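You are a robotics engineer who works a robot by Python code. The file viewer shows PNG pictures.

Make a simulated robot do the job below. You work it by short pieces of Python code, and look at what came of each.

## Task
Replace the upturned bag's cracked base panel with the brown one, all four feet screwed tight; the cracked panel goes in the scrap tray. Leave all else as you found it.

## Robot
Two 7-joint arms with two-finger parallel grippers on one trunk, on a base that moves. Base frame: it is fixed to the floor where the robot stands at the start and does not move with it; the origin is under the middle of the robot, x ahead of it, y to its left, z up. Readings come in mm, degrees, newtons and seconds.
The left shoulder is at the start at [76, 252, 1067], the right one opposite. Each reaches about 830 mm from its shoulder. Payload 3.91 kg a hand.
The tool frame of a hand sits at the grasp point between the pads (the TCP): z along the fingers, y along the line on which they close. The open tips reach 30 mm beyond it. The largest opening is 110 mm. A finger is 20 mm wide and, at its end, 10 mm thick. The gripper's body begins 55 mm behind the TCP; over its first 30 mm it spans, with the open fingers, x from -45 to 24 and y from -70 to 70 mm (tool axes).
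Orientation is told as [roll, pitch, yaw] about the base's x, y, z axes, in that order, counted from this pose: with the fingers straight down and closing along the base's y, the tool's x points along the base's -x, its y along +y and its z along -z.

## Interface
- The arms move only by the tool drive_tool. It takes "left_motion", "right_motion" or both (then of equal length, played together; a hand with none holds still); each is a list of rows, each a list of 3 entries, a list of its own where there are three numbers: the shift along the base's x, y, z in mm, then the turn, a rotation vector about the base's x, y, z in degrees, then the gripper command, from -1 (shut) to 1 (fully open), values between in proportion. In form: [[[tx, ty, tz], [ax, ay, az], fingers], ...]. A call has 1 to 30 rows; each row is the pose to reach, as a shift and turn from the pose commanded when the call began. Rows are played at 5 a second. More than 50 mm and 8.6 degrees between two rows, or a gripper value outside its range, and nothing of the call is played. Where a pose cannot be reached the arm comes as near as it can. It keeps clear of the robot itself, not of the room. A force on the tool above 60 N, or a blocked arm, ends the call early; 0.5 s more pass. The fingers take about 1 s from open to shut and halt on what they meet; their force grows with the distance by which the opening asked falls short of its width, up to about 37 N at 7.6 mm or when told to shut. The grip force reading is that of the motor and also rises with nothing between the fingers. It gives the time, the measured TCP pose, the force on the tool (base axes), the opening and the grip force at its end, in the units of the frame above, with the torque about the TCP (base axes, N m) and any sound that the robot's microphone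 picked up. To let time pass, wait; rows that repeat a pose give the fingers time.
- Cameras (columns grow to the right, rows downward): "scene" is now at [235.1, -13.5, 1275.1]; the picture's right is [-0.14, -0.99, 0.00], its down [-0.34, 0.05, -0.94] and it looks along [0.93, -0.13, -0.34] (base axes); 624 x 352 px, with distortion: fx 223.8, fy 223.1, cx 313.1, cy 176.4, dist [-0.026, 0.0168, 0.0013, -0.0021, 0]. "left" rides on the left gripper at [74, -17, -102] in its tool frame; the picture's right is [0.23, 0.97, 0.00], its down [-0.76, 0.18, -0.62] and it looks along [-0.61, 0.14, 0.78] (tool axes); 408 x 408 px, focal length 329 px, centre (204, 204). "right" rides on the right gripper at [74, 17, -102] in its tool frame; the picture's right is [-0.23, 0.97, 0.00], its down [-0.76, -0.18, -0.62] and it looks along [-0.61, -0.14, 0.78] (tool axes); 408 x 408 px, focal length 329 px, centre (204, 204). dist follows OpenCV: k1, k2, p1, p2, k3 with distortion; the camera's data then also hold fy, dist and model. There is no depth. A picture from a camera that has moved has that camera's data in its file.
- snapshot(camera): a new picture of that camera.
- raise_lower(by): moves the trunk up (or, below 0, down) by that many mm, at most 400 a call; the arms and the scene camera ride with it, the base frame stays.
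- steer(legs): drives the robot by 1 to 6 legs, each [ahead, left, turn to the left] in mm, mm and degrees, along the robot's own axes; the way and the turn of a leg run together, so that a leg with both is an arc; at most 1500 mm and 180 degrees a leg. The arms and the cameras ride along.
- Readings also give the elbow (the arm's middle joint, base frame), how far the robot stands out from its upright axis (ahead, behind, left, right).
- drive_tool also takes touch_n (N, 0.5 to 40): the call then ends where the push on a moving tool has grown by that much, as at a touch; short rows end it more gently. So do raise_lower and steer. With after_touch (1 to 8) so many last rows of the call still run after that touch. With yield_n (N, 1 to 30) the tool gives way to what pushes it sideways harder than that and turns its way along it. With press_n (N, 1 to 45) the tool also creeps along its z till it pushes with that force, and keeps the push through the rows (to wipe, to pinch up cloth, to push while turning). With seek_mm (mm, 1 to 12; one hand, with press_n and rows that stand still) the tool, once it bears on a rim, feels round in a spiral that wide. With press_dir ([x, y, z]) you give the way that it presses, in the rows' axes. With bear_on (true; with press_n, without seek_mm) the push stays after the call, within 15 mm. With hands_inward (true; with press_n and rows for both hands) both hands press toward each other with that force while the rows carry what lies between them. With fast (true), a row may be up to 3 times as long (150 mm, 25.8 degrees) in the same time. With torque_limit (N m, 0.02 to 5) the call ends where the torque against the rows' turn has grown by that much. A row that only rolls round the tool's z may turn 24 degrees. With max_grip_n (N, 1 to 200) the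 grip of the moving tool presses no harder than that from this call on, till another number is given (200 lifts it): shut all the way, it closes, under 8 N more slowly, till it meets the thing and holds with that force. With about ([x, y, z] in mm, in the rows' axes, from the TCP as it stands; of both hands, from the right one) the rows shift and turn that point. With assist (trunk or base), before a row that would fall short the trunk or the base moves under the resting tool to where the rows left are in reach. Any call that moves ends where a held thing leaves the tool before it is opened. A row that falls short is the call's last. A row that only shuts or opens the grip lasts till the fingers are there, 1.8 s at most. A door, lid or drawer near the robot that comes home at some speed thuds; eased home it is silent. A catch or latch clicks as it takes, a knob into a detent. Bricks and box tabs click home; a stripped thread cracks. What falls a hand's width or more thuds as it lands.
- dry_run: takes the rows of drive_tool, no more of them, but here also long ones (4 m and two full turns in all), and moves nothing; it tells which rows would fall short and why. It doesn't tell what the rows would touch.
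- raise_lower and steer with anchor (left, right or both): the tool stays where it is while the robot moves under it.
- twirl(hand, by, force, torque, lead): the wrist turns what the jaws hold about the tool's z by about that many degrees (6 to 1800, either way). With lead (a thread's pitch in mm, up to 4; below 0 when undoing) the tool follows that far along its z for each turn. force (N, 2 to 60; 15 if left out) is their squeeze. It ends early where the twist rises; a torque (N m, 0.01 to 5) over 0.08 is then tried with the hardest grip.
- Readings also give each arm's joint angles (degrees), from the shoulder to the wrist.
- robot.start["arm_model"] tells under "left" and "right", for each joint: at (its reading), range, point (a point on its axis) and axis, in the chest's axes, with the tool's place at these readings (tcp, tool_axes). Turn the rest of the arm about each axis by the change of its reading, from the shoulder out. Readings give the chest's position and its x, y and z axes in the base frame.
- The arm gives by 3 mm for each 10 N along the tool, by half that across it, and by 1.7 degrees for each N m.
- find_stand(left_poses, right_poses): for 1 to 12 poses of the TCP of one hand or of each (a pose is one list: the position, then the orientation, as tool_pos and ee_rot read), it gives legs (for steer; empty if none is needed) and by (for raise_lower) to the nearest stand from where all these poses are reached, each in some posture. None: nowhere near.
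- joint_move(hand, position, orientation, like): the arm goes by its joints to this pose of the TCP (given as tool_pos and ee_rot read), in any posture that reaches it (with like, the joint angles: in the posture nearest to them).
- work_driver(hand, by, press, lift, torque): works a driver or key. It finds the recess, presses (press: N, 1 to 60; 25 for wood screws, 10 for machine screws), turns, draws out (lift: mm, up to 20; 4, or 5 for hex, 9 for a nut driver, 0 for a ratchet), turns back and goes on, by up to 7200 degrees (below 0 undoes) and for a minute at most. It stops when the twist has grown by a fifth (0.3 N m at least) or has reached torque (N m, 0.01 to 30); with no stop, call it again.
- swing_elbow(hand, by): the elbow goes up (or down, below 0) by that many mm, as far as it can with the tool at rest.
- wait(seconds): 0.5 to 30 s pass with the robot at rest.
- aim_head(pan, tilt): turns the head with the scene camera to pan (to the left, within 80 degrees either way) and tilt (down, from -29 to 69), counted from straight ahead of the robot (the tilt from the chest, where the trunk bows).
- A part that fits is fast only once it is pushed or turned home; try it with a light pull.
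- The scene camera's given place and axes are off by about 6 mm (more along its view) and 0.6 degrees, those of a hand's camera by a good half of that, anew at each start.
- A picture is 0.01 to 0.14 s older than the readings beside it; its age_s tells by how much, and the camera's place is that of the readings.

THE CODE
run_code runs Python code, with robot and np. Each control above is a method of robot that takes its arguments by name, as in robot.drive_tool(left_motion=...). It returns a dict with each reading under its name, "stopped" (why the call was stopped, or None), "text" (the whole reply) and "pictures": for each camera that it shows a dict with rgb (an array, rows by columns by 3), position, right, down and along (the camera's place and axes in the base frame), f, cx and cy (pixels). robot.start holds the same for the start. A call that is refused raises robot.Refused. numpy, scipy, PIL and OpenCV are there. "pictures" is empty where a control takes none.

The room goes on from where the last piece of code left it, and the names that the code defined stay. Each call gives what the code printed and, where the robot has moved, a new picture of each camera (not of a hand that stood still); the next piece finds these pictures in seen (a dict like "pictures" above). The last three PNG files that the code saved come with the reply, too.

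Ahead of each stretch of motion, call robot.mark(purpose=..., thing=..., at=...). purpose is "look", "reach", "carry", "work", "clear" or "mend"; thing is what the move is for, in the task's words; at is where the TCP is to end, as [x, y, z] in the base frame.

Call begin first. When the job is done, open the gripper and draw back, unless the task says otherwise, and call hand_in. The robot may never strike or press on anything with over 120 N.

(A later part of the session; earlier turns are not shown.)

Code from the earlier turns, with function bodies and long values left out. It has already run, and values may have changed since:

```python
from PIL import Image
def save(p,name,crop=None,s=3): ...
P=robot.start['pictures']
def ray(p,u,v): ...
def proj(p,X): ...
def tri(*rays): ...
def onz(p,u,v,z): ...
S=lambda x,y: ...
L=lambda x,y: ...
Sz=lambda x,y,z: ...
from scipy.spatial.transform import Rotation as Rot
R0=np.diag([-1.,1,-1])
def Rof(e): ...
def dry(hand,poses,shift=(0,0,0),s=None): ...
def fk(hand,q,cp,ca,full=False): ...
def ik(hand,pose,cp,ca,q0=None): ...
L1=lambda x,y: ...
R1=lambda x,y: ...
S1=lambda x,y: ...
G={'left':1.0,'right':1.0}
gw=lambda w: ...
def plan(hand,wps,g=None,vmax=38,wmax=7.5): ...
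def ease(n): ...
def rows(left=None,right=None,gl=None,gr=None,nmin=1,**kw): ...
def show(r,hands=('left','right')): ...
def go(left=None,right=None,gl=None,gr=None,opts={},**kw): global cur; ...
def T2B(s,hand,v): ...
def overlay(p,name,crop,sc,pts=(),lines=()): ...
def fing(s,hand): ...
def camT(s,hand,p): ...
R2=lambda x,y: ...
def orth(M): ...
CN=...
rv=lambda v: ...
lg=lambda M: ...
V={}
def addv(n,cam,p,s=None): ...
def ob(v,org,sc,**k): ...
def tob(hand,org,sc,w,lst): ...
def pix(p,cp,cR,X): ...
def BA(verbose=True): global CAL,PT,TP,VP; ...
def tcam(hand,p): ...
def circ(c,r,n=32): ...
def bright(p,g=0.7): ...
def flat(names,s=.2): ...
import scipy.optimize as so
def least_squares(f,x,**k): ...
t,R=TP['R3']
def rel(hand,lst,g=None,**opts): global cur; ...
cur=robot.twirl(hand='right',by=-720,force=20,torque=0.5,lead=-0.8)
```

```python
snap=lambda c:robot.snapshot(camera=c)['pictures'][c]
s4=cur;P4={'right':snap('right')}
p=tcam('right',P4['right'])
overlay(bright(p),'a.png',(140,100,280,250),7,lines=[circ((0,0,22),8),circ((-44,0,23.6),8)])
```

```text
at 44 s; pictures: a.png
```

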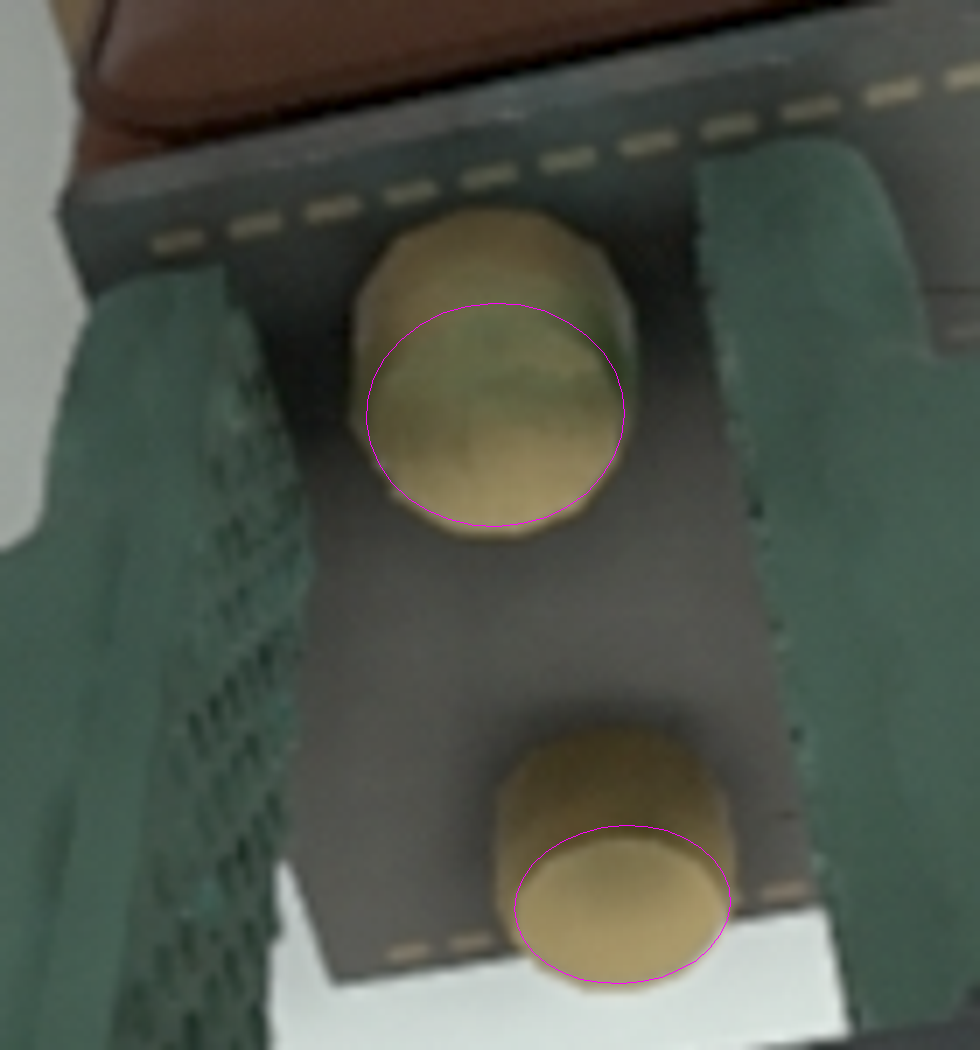

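```python
cur=robot.twirl(hand='right',by=-1800,force=20,torque=0.5,lead=-0.8);show(cur,['right']);print(cur['right_elbow'],cur['chest position'])
s5=cur;P5={'right':snap('right')}
overlay(bright(tcam('right',P5['right'])),'a.png',(140,100,280,250),7,lines=[circ((0,0,22),8)])
```

```text
right [681.9, -205.7, 984.6] [-0.4, -0.2, 60.3] F [0.4, -0.9, 1.0] T [-0.02, -0.02, 0.0] w 17.1 gf 17.3 q [117.8, 33.3, -65.5, 121.8, -81.1, 110.7, -150.9]
{'stopped': 'it has come off its thread and is still held', 'time_s': 75.5, 'fingers rolled': -780.0, 'strokes': 5}
[650.1, -491.5, 1062.4] [338.7, -80.3, 1081.7]
at 76 s; pictures: scene, right, a.png
```

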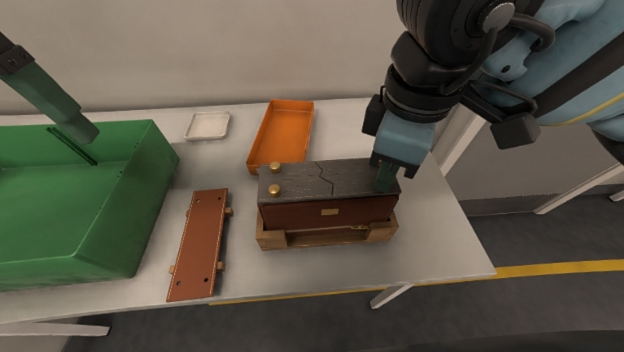

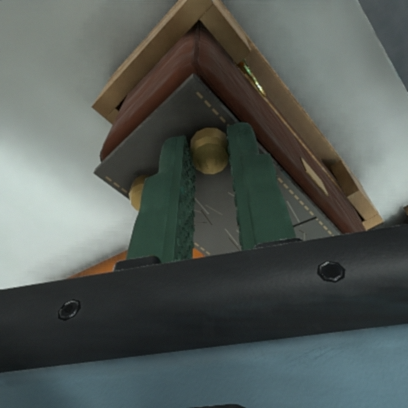

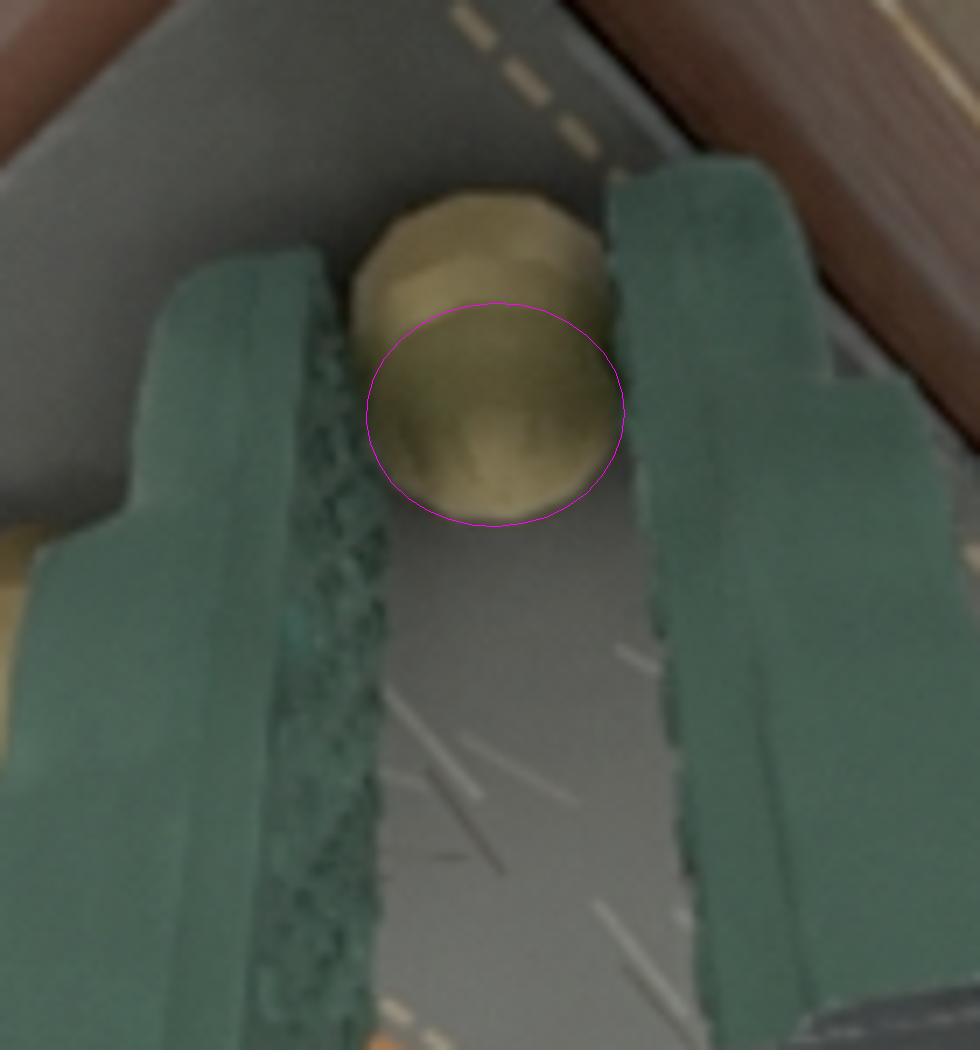

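```python
robot.mark(purpose='carry',thing='near right foot',at=[682,-225,1025])
s6=go(right=[[681.9,-205.7,994,-0.4,-0.2,58],[682,-225,1025,0,0,20]],gr=-1,vmax=12,opts=dict(max_grip_n=20))
P6={'right':snap('right'),'scene':snap('scene')}
save(bright(P6['right']),'a.png',(130,40,330,220),5)
save(bright(P6['scene']),'b.png',(340,120,450,220),9)
```

```text
right [682.8, -225.7, 1026.4] [-0.1, 0.1, 20.2] F [0.0, -0.6, -0.9] T [-0.04, -0.03, -0.01] w 17.1 gf 17.6 q [137.1, 39.4, -79.6, 119.7, -69.3, 101.2, -116.5]
{'stopped': None, 'time_s': 77.6, "right joints allow a turn about the tool's z of": [300.0, -60.0]}
at 78 s; pictures: scene, right, a.png, b.png
```

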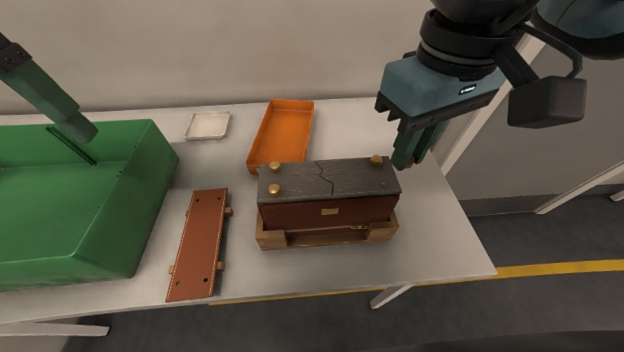

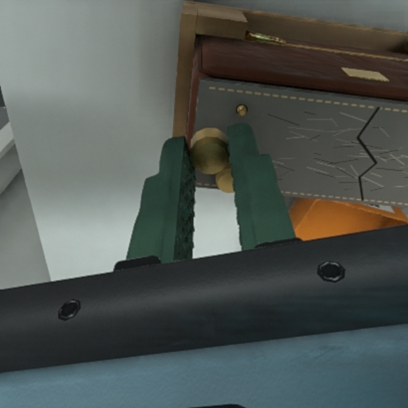

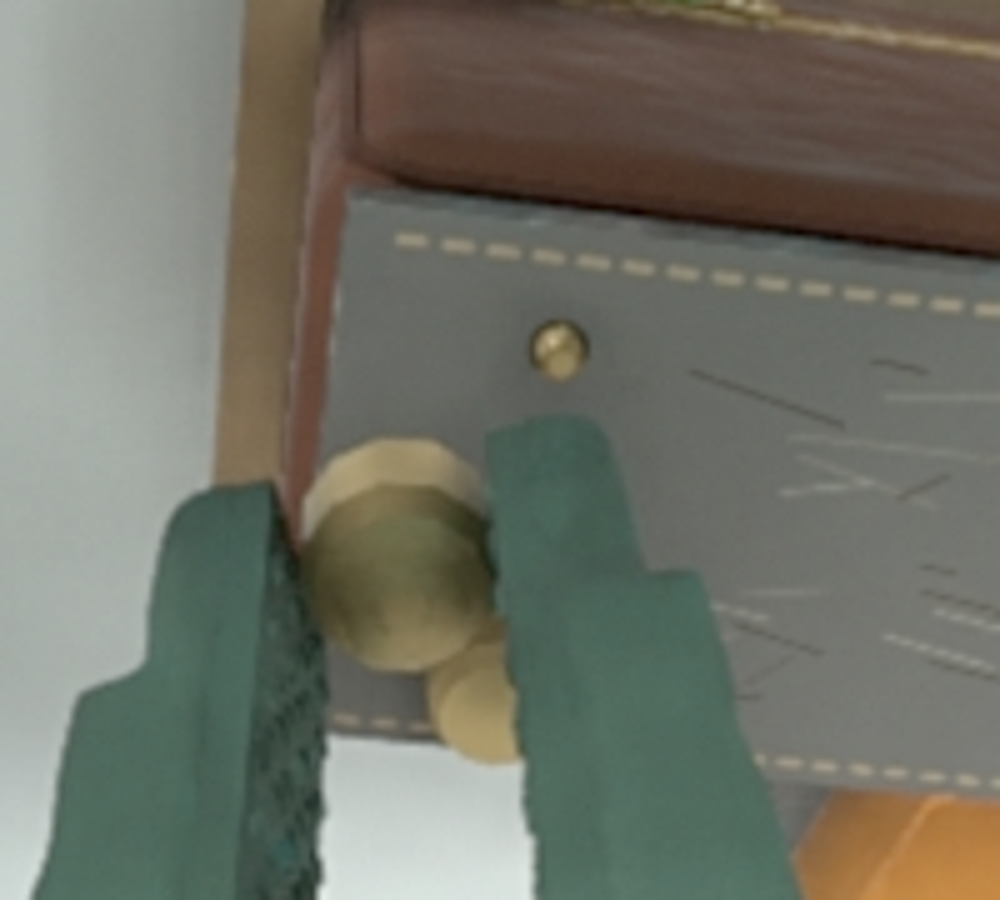

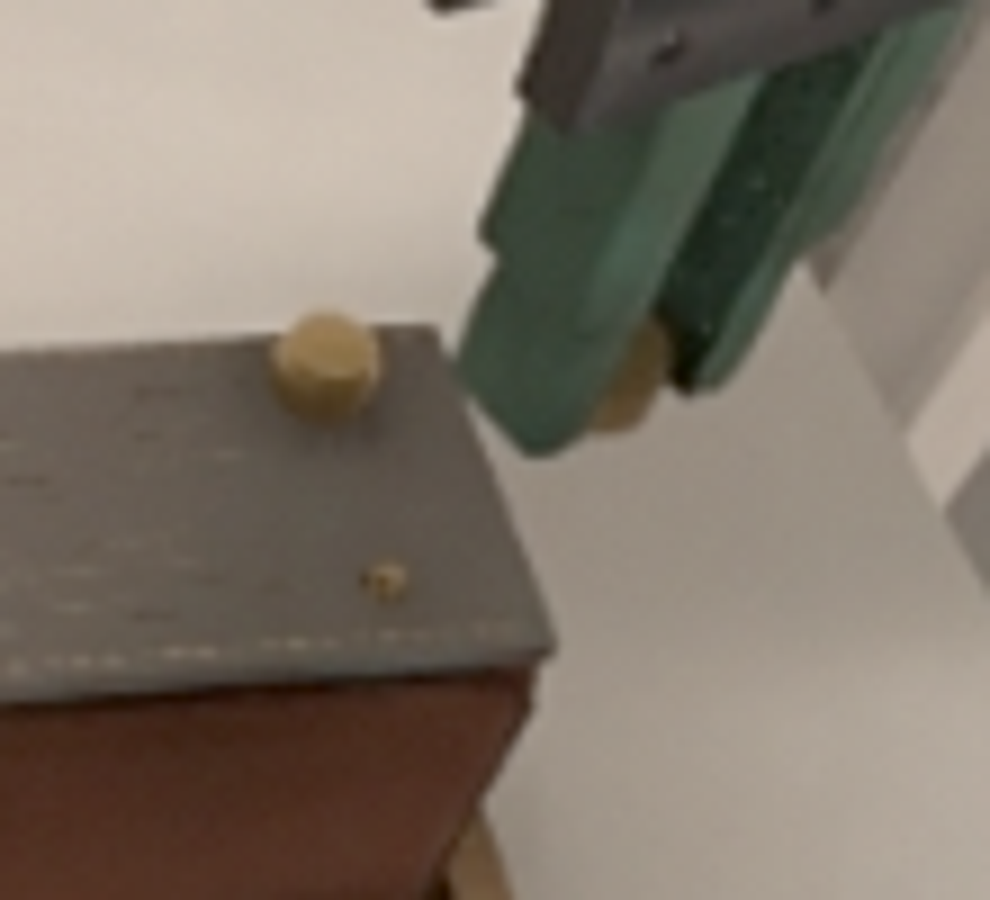

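```python
def safe(**a):
    t=robot.dry_run(**rows(**{k:v for k,v in a.items() if k!='opts'}))['text']
    if 'every row' not in t: raise RuntimeError(t)
    r=go(**a)
    if r['stopped']: raise RuntimeError(r['stopped'])
    return r
robot.mark(purpose='carry',thing='near right foot',at=[780,-345,834])
safe(right=[[760,-338,985,0,0,3],[780,-345,900,0,0,0],[780,-345,843,0,0,0]])
r=rel('right',[[(0,0,-z)] for z in np.arange(2,17,1.5)],touch_n=2.5)
s7=cur
```

```text
right [780.6, -345.0, 842.4] [-0.1, -0.1, 0.2] F [0.4, 1.0, -0.1] T [0.0, 0.03, 0.01] w 17.1 gf 17.7 q [117.2, 53.0, -91.2, 107.8, -94.1, 86.3, -125.0]
{'stopped': None, 'time_s': 79.9, "right joints allow a turn about the tool's z of": [290.0, -40.0]}
right [778.0, -344.1, 831.6] [-0.1, -0.1, 0.2] F [0.4, -0.7, 0.3] T [-0.01, 0.0, 0.01] w 17.1 gf 17.4 q [116.0, 53.0, -91.5, 107.9, -95.2, 85.3, -124.9]
{'stopped': "stopped in row 10 (right hand): the force on the tool changed by as much as was asked; the commanded pose now lies on the row's line, as far along as the tool got", 'time_s': 82.3, "right joints allow a turn about the tool's z of": [300.0, -40.0], 'stopped in row 10 (right hand)': "the force on the tool changed by as much as was asked; the commanded pose now lies on the row's line, as far along as the tool got"}
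at 82 s; pictures: scene, right
```

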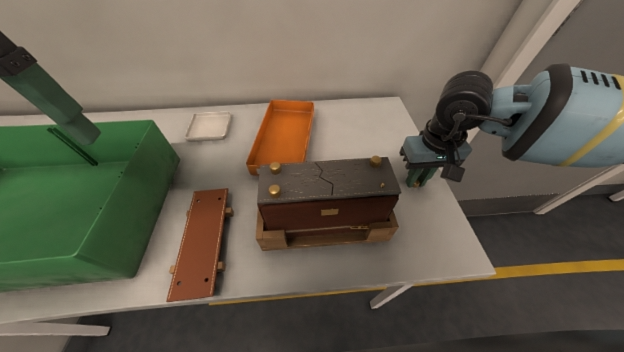

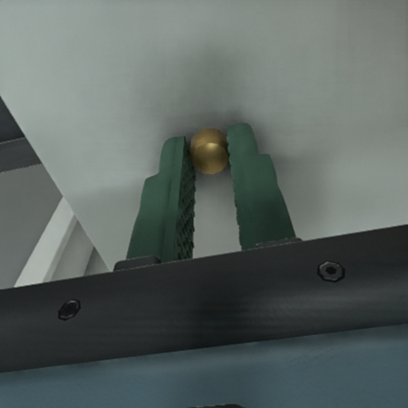

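```python
def FK(s,h): return fk(h,s[h+'_joint angles'],np.array(s['chest position']),s['chest axes'])[0]
def fromcam(p,h):
    Rt=orth(np.c_[p['right'],p['down'],p['along']])@CN[h][1].T;return p['position']-Rt@CN[h][0]
def est(h,s=None,p=None):
    s=s or cur;p=p or snap(h)
    a=np.array([s[h+'_tool_pos'],FK(s,h),fromcam(p,h)-[0,0,.6]]);print('est',a.round(1).tolist())
    return np.array([.25,.5,.25])@a
SPOT={1:est('right')}
P7={'right':snap('right')}
robot.mark(purpose='clear',thing='near right foot',at=[780,-345,900])
rel('right',[[(0,0,0)]],g=gw(30))
s8=cur;P8={'right':snap('right')}
robot.mark(purpose='reach',thing='far right foot',at=[726.3,-205.2,992])
s9=safe(right=[[779,-345,900,0,0,0],[765,-330,995,0,0,0],[735,-240,1015,0,0,0],[726.3,-205.2,994,0,0,0]])
P9={'right':snap('right')};e=est('right');print(e)
def pair(ps,name,crop=(160,105,260,200),sc=7,z=None):
    ims=[]
    for i,p in enumerate(ps):
        overlay(bright(tcam('right',p)),'_t.jpg',crop,sc,lines=[circ((0,0,22 if z is None else z[i]),8)]);ims.append(np.array(Image.open('_t.jpg')))
    Image.fromarray(np.hstack(ims)).save(name)
pair([P7['right'],P8['right']],'a.png')
pair([P9['right']],'b.png',(150,85,270,200),8,z=[e[2]-955.8])
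```

```text
est [[778.0, -344.1, 831.6], [778.7, -344.3, 832.1], [779.9, -344.3, 831.9]]
right [778.0, -344.1, 831.5] [-0.1, -0.1, 0.2] F [0.2, -0.5, -0.1] T [0.0, 0.0, 0.0] w 30.3 gf 0.1 q [116.0, 53.0, -91.5, 107.9, -95.2, 85.3, -124.9]
{'stopped': None, 'time_s': 82.9, "right joints allow a turn about the tool's z of": [300.0, -40.0]}
right [729.6, -205.5, 994.3] [0.1, 0.2, -0.3] F [0.2, 0.5, -0.1] T [0.02, -0.01, -0.04] w 30.3 gf 0.0 q [132.7, 34.6, -82.8, 111.4, -76.4, 99.0, -101.0]
{'stopped': None, 'time_s': 85.3, "right joints allow a turn about the tool's z of": [280.0, -70.0]}
est [[729.6, -205.5, 994.3], [728.9, -205.1, 993.4], [729.1, -205.5, 994.9]]
[ 729.2 -205.3  994. ]
at 85 s; pictures: scene, right, a.png, b.png
```

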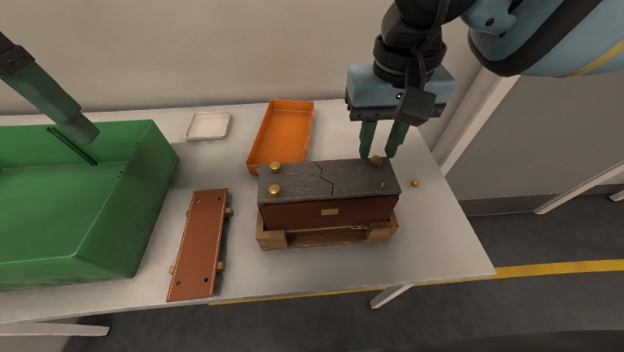

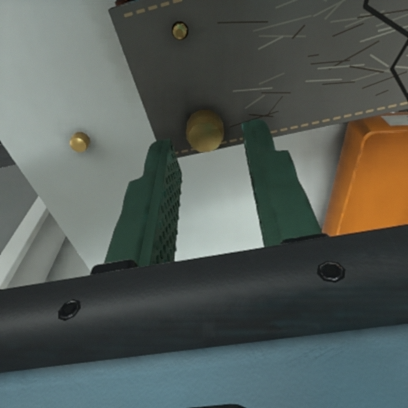

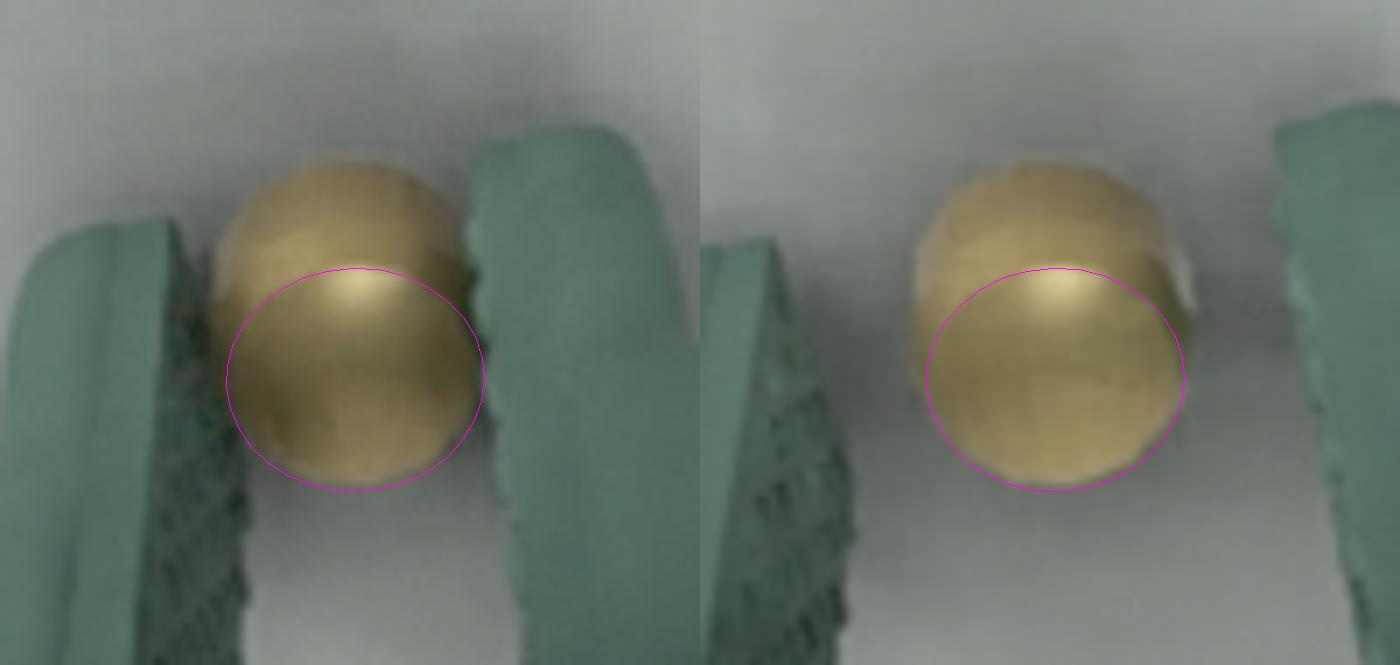

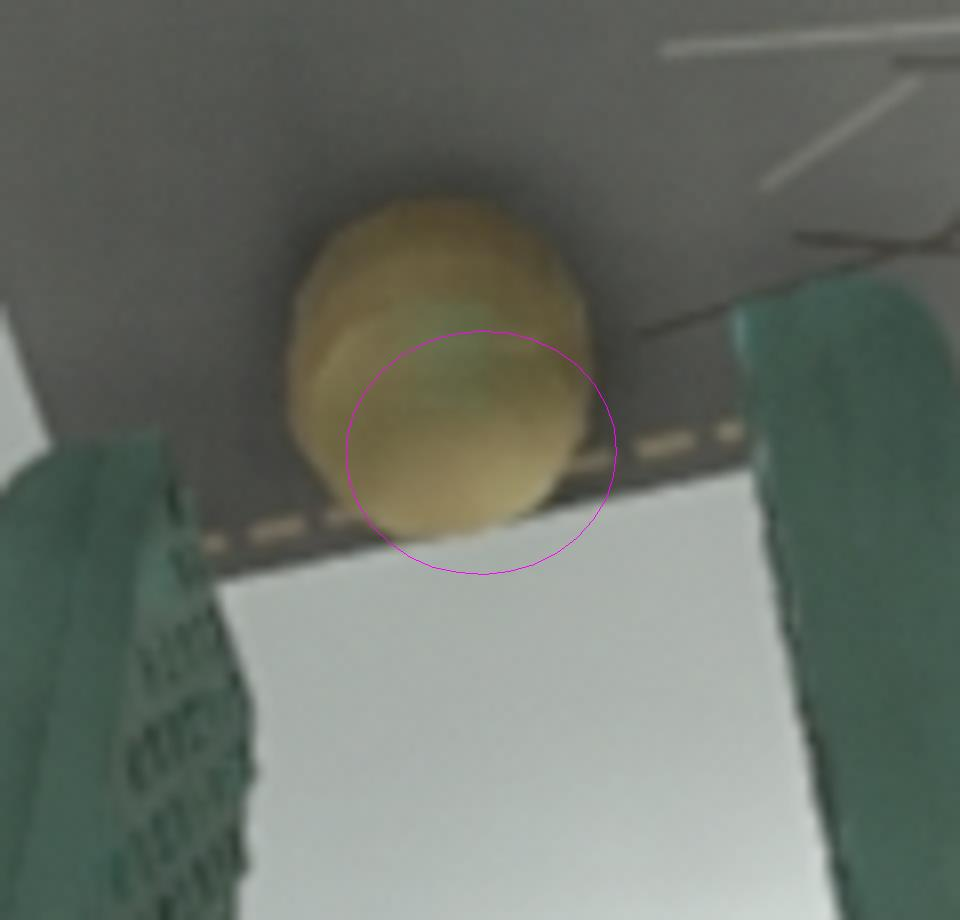

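```python
def off(hand,u,v,zt,s=None):
    X=onz(tcam(hand,P[hand]),u,v,zt);return Rof((s or cur)[hand+'_ee_rot'])@X
d=off('right',150+444/8,85+417/8,e[2]-955.8);print(d)
robot.mark(purpose='reach',thing='far right foot',at=[e[0]+d[0],e[1]+d[1],978])
rel('right',[[(d[0],d[1],-4),(-.1,-.2,.3)],[(d[0],d[1],-11),(-.1,-.2,.3)],[(d[0],d[1],-16),(-.1,-.2,.3)]])
e=est('right');pair([snap('right')],'a.png',z=[e[2]-955.8])
```

```text
[ -3.1  -1.5 -38.2]
right [723.9, -208.1, 978.2] [0.0, -0.3, 0.1] F [0.2, 0.2, -0.4] T [0.0, 0.01, 0.0] w 30.3 gf 0.1 q [131.0, 35.5, -83.6, 113.7, -78.5, 97.6, -100.6]
{'stopped': None, 'time_s': 86.3, "right joints allow a turn about the tool's z of": [280.0, -70.0]}
est [[723.9, -208.1, 978.2], [724.8, -207.1, 976.0], [725.1, -207.6, 978.1]]
at 86 s; pictures: scene, right, a.png
```

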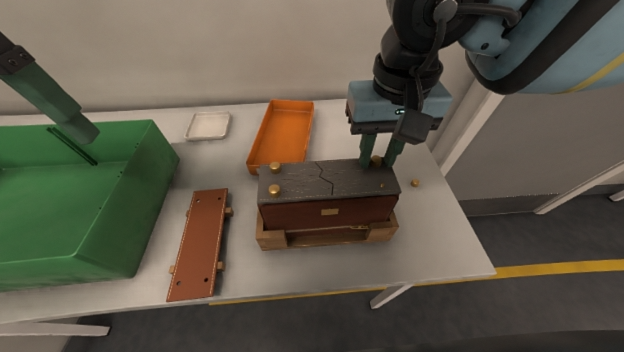

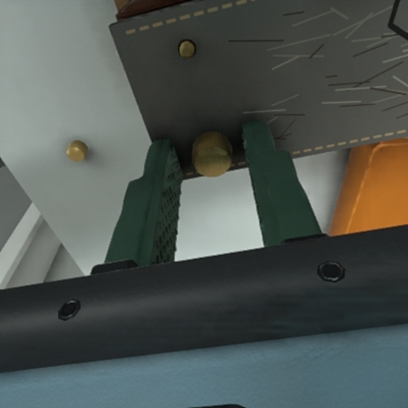

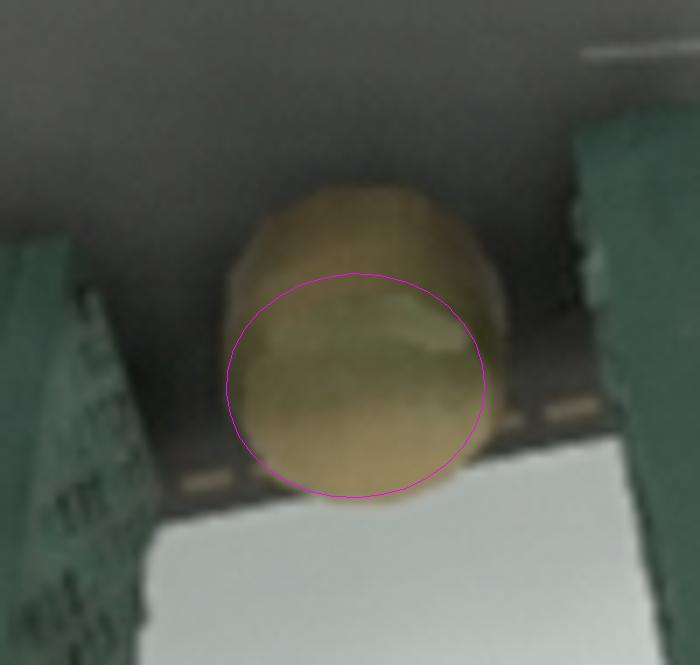

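```python
robot.mark(purpose='work',thing='far right foot',at=[725.5,-207,984])
cur=robot.twirl(hand='right',by=-1800,force=20,torque=0.5,lead=-0.8);show(cur,['right']);print(cur['right_elbow'],cur['chest position'])
e=est('right');pair([snap('right')],'a.png')
```

```text
right [726.2, -207.4, 985.8] [0.6, 0.4, 50.7] F [0.5, -0.3, 0.4] T [0.02, 0.02, -0.01] w 17.2 gf 18.1 q [118.4, 32.2, -66.7, 112.3, -83.6, 111.0, -149.7]
{'stopped': 'it has come off its thread and is still held', 'time_s': 150.2, 'fingers rolled': -1490.0, 'strokes': 9}
[653.1, -485.8, 1061.7] [339.1, -79.2, 1079.0]
est [[726.2, -207.4, 985.8], [727.0, -206.8, 985.1], [726.7, -208.2, 986.3]]
at 150 s; pictures: scene, right, a.png
```

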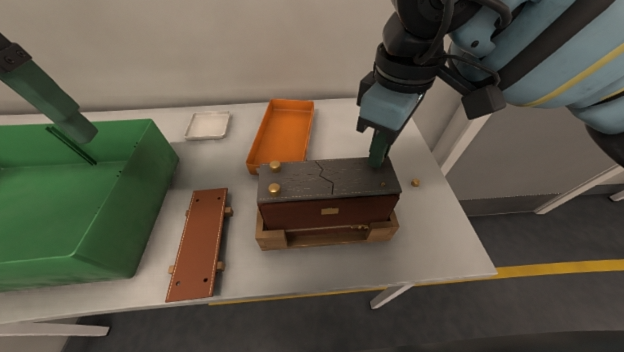

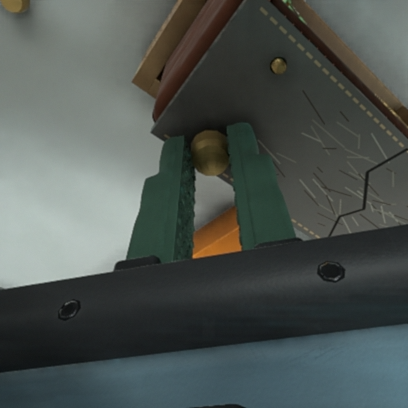

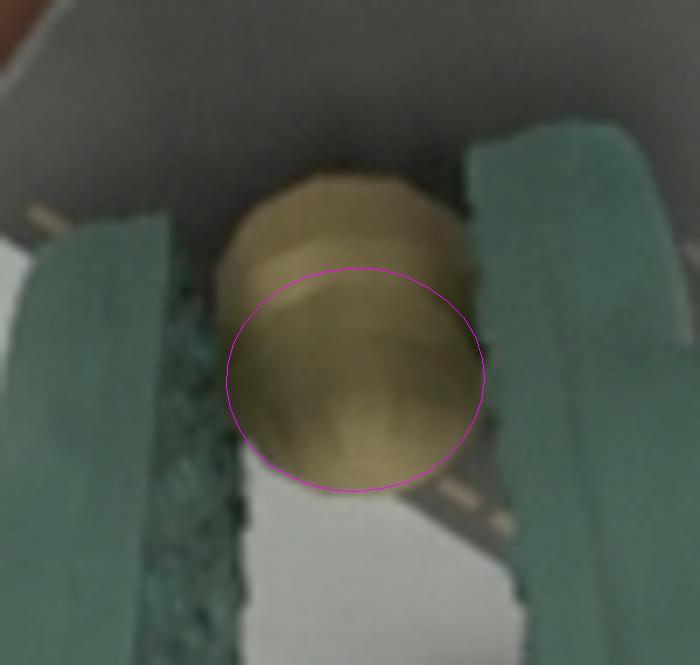

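```python
def park(n,name,x):
    p=cur['right_tool_pos'];o=cur['right_ee_rot']
    robot.mark(purpose='carry',thing=name,at=[x,-345,832])
    safe(right=[[p[0],p[1],p[2]+16,*o],[(p[0]+2*x)/3,-270,1015,0,0,o[2]*.4],[x,-338,985,0,0,o[2]*.1],[x,-345,900,0,0,0],[x,-345,838,0,0,0]],gr=-1)
    r=rel('right',[[(0,0,-z)] for z in np.arange(2,17,1.5)],touch_n=2.5)
    assert r['stopped']
    SPOT[n]=est('right');a=snap('right')
    robot.mark(purpose='clear',thing=name,at=[x,-345,900])
    rel('right',[[(0,0,0)]],g=gw(30))
    pair([a,snap('right')],'a.png')
def over(name,x,y):
    global e
    p=cur['right_tool_pos']
    robot.mark(purpose='reach',thing=name,at=[x,y,994])
    safe(right=[[p[0],-345,900,0,0,0],[p[0],-330,995,0,0,0],[x,y-50,1015,0,0,0],[x,y,994,0,0,0]])
    e=est('right');print(e);pair([snap('right')],'b.png',(150,85,270,200),8,z=[e[2]-955.8])
park(2,'far right foot',735)
over('near left foot',682,-46)
```

```text
Traceback (most recent call last):
  File "code30", line 18, in <module>
    park(2,'far right foot',735)
    ~~~~^^^^^^^^^^^^^^^^^^^^^^^^
  File "code30", line 5, in park
    safe(right=[[p[0],p[1],p[2]+16,*o],[(p[0]+2*x)/3,-270,1015,0,0,o[2]*.4],[x,-338,985,0,0,o[2]*.1],[x,-345,900,0,0,0],[x,-345,838,0,0,0]],gr=-1)
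    ~~~~^^^^^^^^^^^^^^^^^^^^^^^^^^^^^^^^^^^^^^^^^^^^^^^^^^^^^^^^^^^^^^^^^^^^^^^^^^^^^^^^^^^^^^^^^^^^^^^^^^^^^^^^^^^^^^^^^^^^^^^^^^^^^^^^^^^^^^^^^^
  File "code26", line 5, in safe
    r=go(**a)
  File "code12", line 29, in go
    r=robot.drive_tool(**m,**opts);cur=r
Refused: row 4 steps farther than a row can; nothing moved
at 150 s; pictures: scene
```

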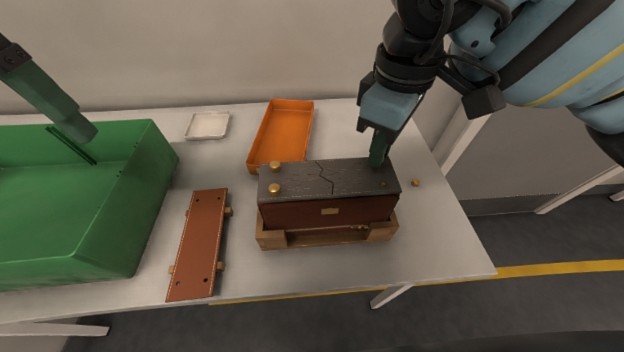

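```python
_rows=rows
def rows(left=None,right=None,gl=None,gr=None,nmin=1,**kw):
    while True:
        m=_rows(left,right,gl,gr,nmin,**kw);ok=True
        for v in m.values():
            A=np.array([[0]*6]+[r[0]+r[1] for r in v]);D=np.diff(A,axis=0)
            if np.linalg.norm(D[:,:3],axis=1).max()>48 or np.linalg.norm(D[:,3:],axis=1).max()>8.3: ok=False
        if ok: return m
        nmin=len(v)+1
park(2,'far right foot',735)
over('near left foot',682,-46)
```

```text
right [734.9, -346.2, 836.4] [-0.2, 0.1, 0.1] F [0.5, 0.5, -0.3] T [0.0, 0.01, 0.01] w 17.2 gf 18.1 q [116.2, 58.0, -90.8, 118.3, -95.3, 86.7, -119.4]
{'stopped': None, 'time_s': 153.7, "right joints allow a turn about the tool's z of": [290.0, -50.0]}
right [735.9, -344.3, 830.4] [-0.1, 0.1, 0.2] F [-0.3, 0.7, -0.9] T [-0.02, -0.01, 0.0] w 17.2 gf 17.9 q [115.4, 57.6, -91.0, 117.8, -96.0, 86.1, -119.5]
{'stopped': "stopped in row 6 (right hand): the force on the tool changed by as much as was asked; the commanded pose now lies on the row's line, as far along as the tool got", 'time_s': 155.4, "right joints allow a turn about the tool's z of": [290.0, -50.0], 'stopped in row 6 (right hand)': "the force on the tool changed by as much as was asked; the commanded pose now lies on the row's line, as far along as the tool got"}
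est [[735.9, -344.3, 830.4], [735.7, -343.6, 830.4], [734.0, -345.2, 831.6]]
right [735.8, -344.3, 830.4] [-0.1, 0.1, 0.2] F [0.2, -0.4, -0.1] T [-0.01, 0.0, 0.01] w 30.5 gf 0.1 q [115.4, 57.6, -91.0, 117.8, -96.0, 86.1, -119.5]
{'stopped': None, 'time_s': 156.0, "right joints allow a turn about the tool's z of": [290.0, -50.0]}
right [682.1, -46.8, 994.8] [-0.2, 0.1, 0.1] F [-0.5, -0.4, -0.1] T [0.0, -0.01, 0.0] w 30.5 gf 0.1 q [135.2, 8.7, -83.7, 102.3, -75.1, 95.4, -85.0]
{'stopped': None, 'time_s': 159.3, "right joints allow a turn about the tool's z of": [270.0, -90.0]}
est [[682.1, -46.8, 994.8], [681.4, -45.3, 994.1], [682.1, -46.6, 994.5]]
[681.8 -46.  994.4]
at 159 s; pictures: scene, right, a.png, b.png
```

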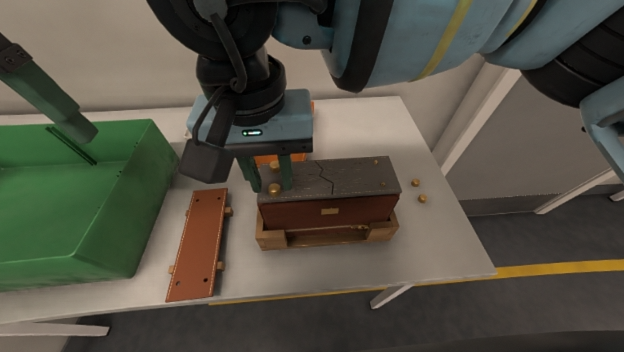

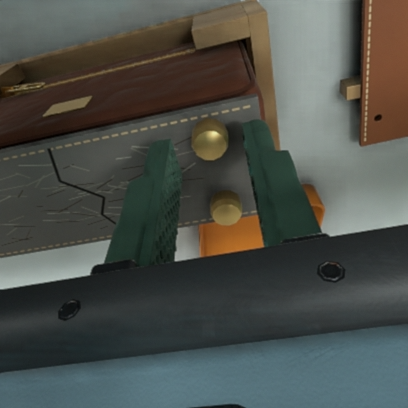

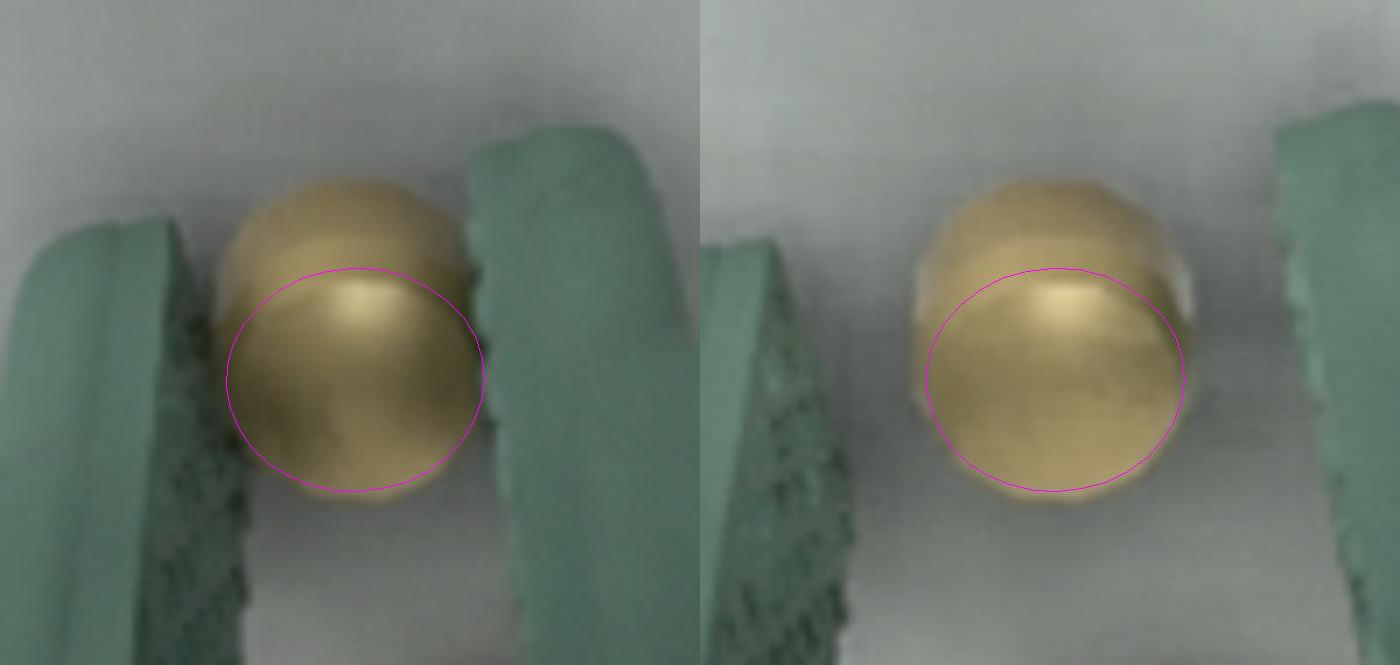

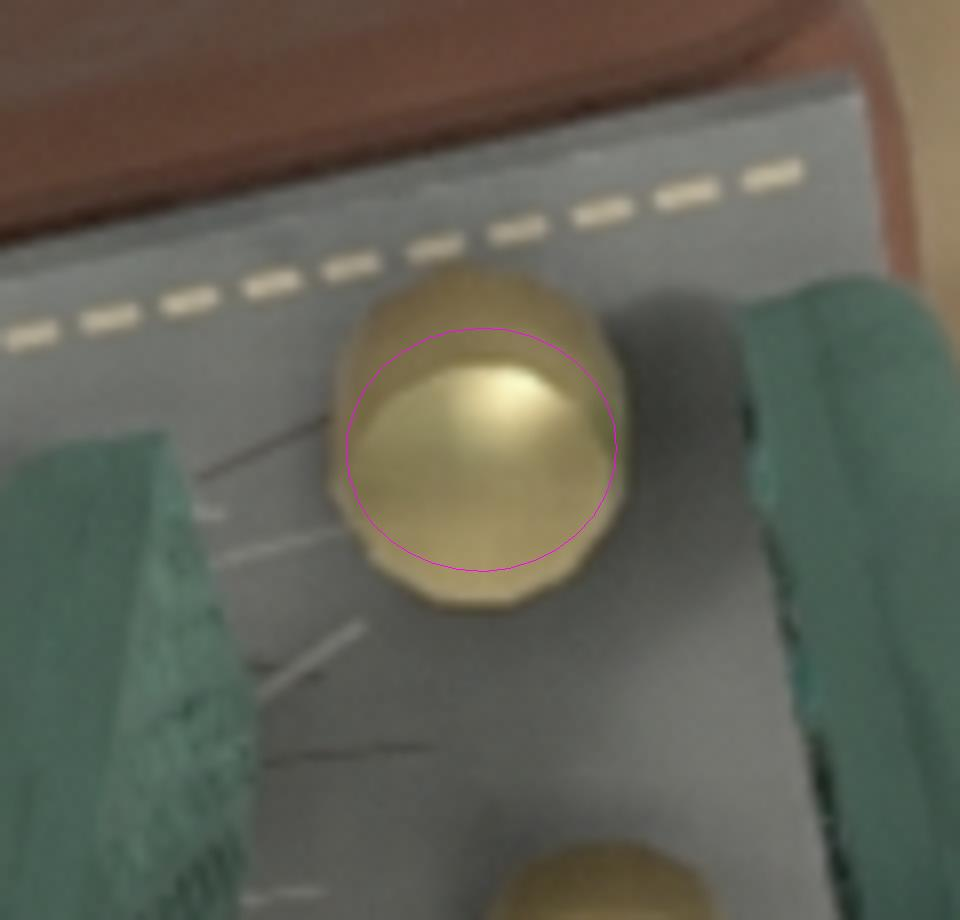

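```python
d=off('right',150+480/8,85+486/8,e[2]-955.8);print(d)
def down(name,d,z=978):
    global e
    robot.mark(purpose='reach',thing=name,at=[e[0]+d[0],e[1]+d[1],z]);h=z-e[2]
    rel('right',[[(d[0],d[1],h*k)] for k in(.25,.7,1)])
    e=est('right');pair([snap('right')],'a.png',z=[e[2]-955.8])
down('near left foot',d*.8)
```

```text
[  2.1  -0.7 -38.6]
right [684.2, -47.1, 978.4] [-0.2, 0.1, 0.1] F [0.1, -0.6, -0.1] T [-0.02, 0.03, 0.01] w 30.5 gf 0.0 q [133.7, 9.0, -84.9, 102.9, -76.9, 94.2, -85.1]
{'stopped': None, 'time_s': 160.2, "right joints allow a turn about the tool's z of": [270.0, -90.0]}
est [[684.2, -47.1, 978.4], [684.4, -45.9, 978.3], [684.2, -48.5, 979.4]]
at 160 s; pictures: scene, right, a.png
```

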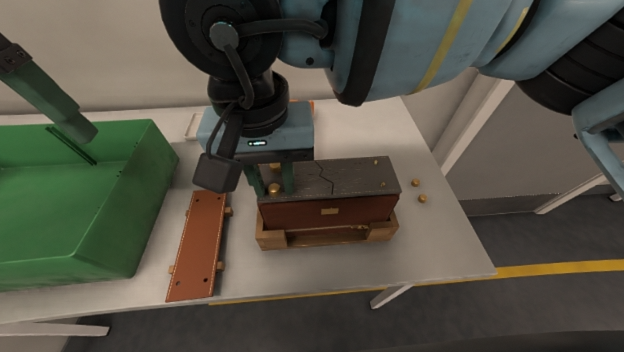

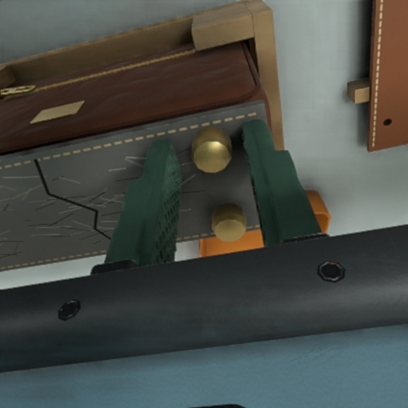

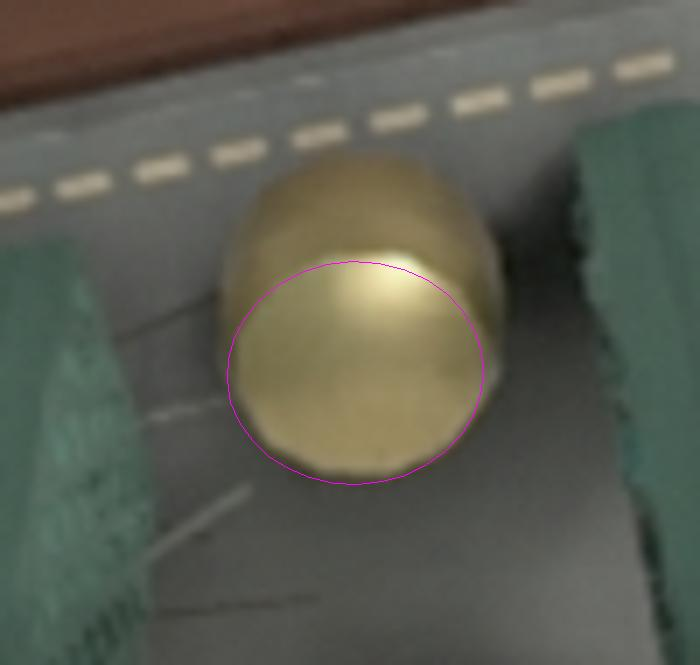

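```python
robot.mark(purpose='work',thing='near left foot',at=[684,-46.5,984])
cur=robot.twirl(hand='right',by=-1800,force=20,torque=0.5,lead=-0.8);show(cur,['right']);print(cur['right_elbow'],cur['chest position'])
e=est('right');pair([snap('right')],'a.png')
```

```text
right [683.3, -47.6, 983.1] [0.3, 0.0, 69.5] F [0.2, 0.9, 0.1] T [0.01, 0.01, 0.02] w 28.4 gf 0.1 q [126.8, 8.3, -78.2, 103.0, -81.7, 100.9, -153.3]
{'stopped': None, 'time_s': 220.6, 'fingers rolled': -1150.0, 'strokes': 7}
[688.4, -347.8, 1115.0] [337.1, -80.9, 1084.1]
est [[683.3, -47.6, 983.1], [682.7, -48.4, 982.8], [682.6, -48.2, 983.0]]
at 221 s; pictures: scene, right, left, a.png
```

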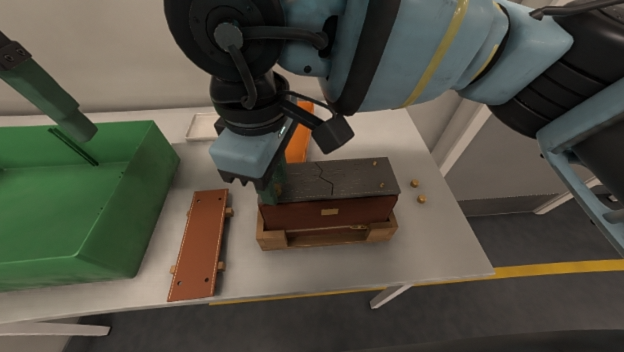

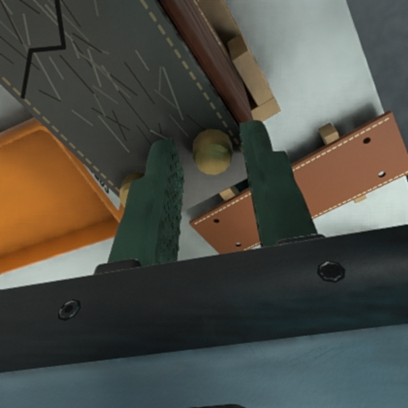

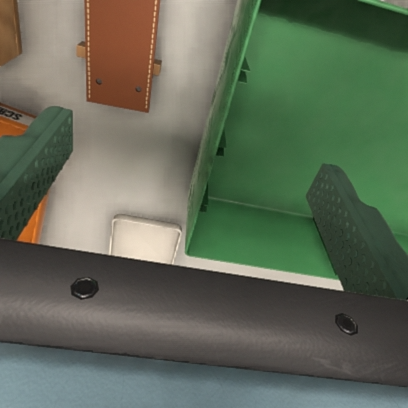

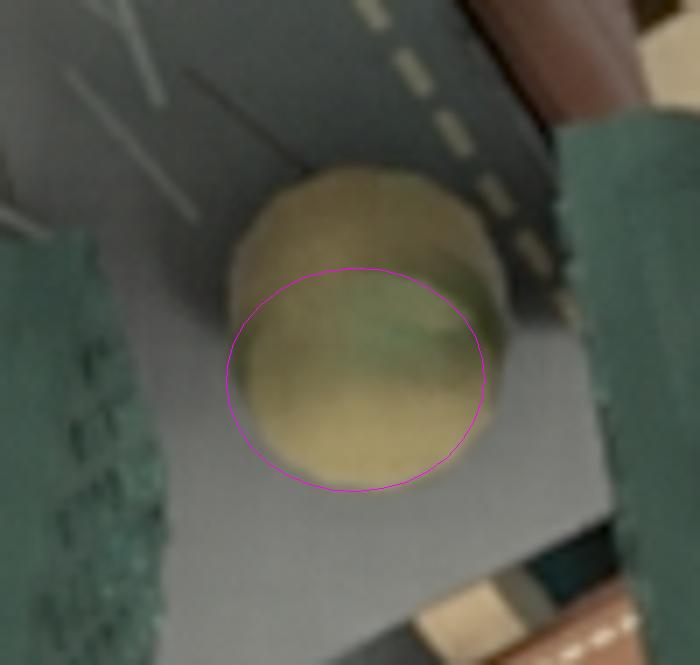

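```python
P10={'right':snap('right')};s10=cur
cur=robot.twirl(hand='right',by=-900,force=20,torque=0.5,lead=-0.8);show(cur,['right']);print(cur['right_elbow'],cur['chest position'])
e=est('right');pair([snap('right')],'a.png')
```

```text
right [682.6, -47.1, 989.3] [0.6, -0.3, 69.4] F [-0.6, -0.8, -0.3] T [0.0, 0.01, 0.02] w 17.0 gf 17.8 q [129.9, 8.7, -79.4, 102.8, -79.0, 99.0, -153.5]
{'stopped': 'it has come off its thread and is still held', 'time_s': 241.1, 'fingers rolled': -360.0, 'strokes': 3}
[685.4, -354.5, 1123.5] [338.8, -79.1, 1079.5]
est [[682.6, -47.1, 989.3], [682.6, -45.9, 988.2], [681.0, -48.0, 988.1]]
at 241 s; pictures: scene, right, a.png
```

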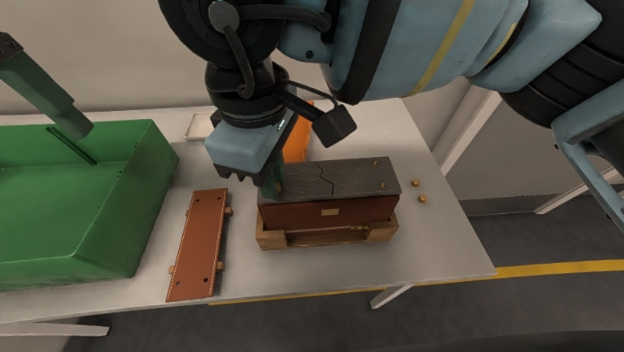

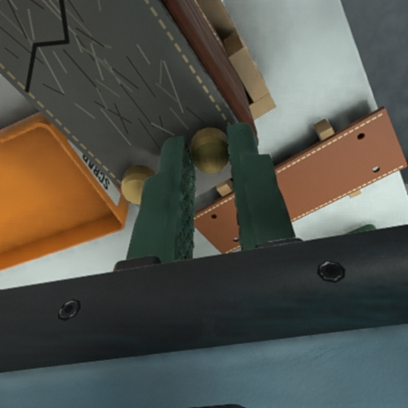

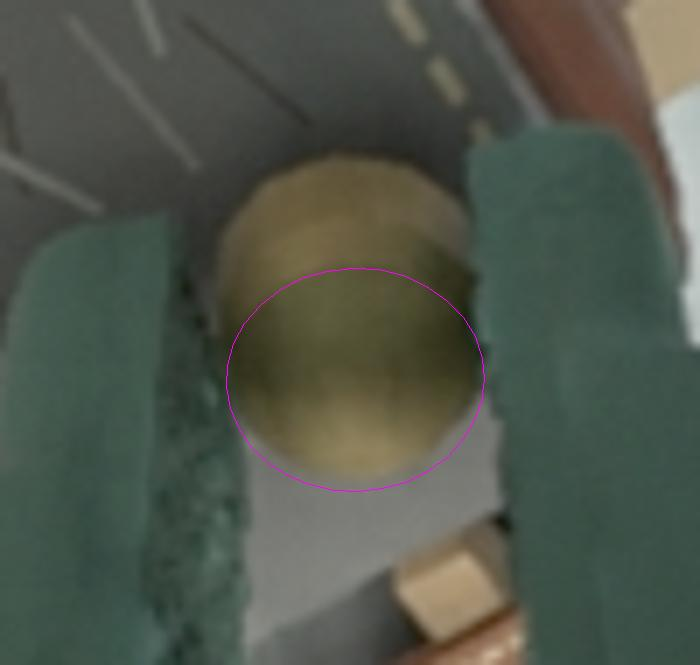

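```python
P11={'right':snap('right')};s11=cur
def park(n,name,x,z0=841):
    p=cur['right_tool_pos'];o=cur['right_ee_rot']
    robot.mark(purpose='carry',thing=name,at=[x,-345,833])
    safe(right=[[p[0],p[1],p[2]+16,*o],[(p[0]+2*x)/3,-250,1015,0,0,o[2]*.4],[x,-338,985,0,0,o[2]*.1],[x,-345,900,0,0,0],[x,-345,z0,0,0,0]],gr=-1)
    r=rel('right',[[(0,0,-z)] for z in np.arange(2,17,1.5)],touch_n=2.5)
    assert r['stopped']
    SPOT[n]=est('right');a=snap('right')
    robot.mark(purpose='clear',thing=name,at=[x,-345,900])
    rel('right',[[(0,0,0)]],g=gw(30))
    pair([a,snap('right')],'a.png')
park(3,'near left foot',690)
over('far left foot',726.5,-46.5)
```

```text
right [687.5, -343.9, 839.7] [-0.3, 0.0, 0.3] F [0.2, 0.2, -0.1] T [-0.01, -0.03, 0.01] w 17.0 gf 17.6 q [116.1, 62.3, -91.3, 128.4, -96.2, 86.8, -113.9]
{'stopped': None, 'time_s': 244.9, "right joints allow a turn about the tool's z of": [280.0, -50.0]}
right [690.0, -343.5, 832.9] [-0.3, 0.0, 0.3] F [-0.1, 0.2, 0.6] T [0.02, 0.0, -0.01] w 17.0 gf 17.5 q [115.2, 62.2, -91.6, 127.9, -97.2, 86.2, -114.1]
{'stopped': "stopped in row 7 (right hand): the force on the tool changed by as much as was asked; the commanded pose now lies on the row's line, as far along as the tool got", 'time_s': 246.7, "right joints allow a turn about the tool's z of": [280.0, -50.0], 'stopped in row 7 (right hand)': "the force on the tool changed by as much as was asked; the commanded pose now lies on the row's line, as far along as the tool got"}
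est [[690.0, -343.5, 832.9], [689.2, -343.5, 832.1], [689.3, -344.0, 833.1]]
right [690.0, -343.9, 832.9] [0.3, -0.1, 0.1] F [0.7, 0.9, -0.4] T [0.02, -0.01, 0.01] w 30.0 gf 0.0 q [115.1, 62.5, -91.5, 127.9, -97.0, 85.7, -114.4]
{'stopped': None, 'time_s': 247.2, "right joints allow a turn about the tool's z of": [280.0, -50.0]}
right [724.2, -48.0, 992.1] [-0.2, -0.2, 0.3] F [0.1, -0.8, 0.2] T [0.03, -0.02, 0.0] w 30.0 gf 0.1 q [134.0, 8.4, -84.2, 94.3, -77.4, 96.7, -92.9]
{'stopped': None, 'time_s': 250.5, "right joints allow a turn about the tool's z of": [280.0, -80.0]}
est [[724.2, -48.0, 992.1], [725.2, -47.0, 993.4], [725.0, -49.4, 994.4]]
[724.9 -47.8 993.3]
at 251 s; pictures: scene, right, a.png, b.png
```

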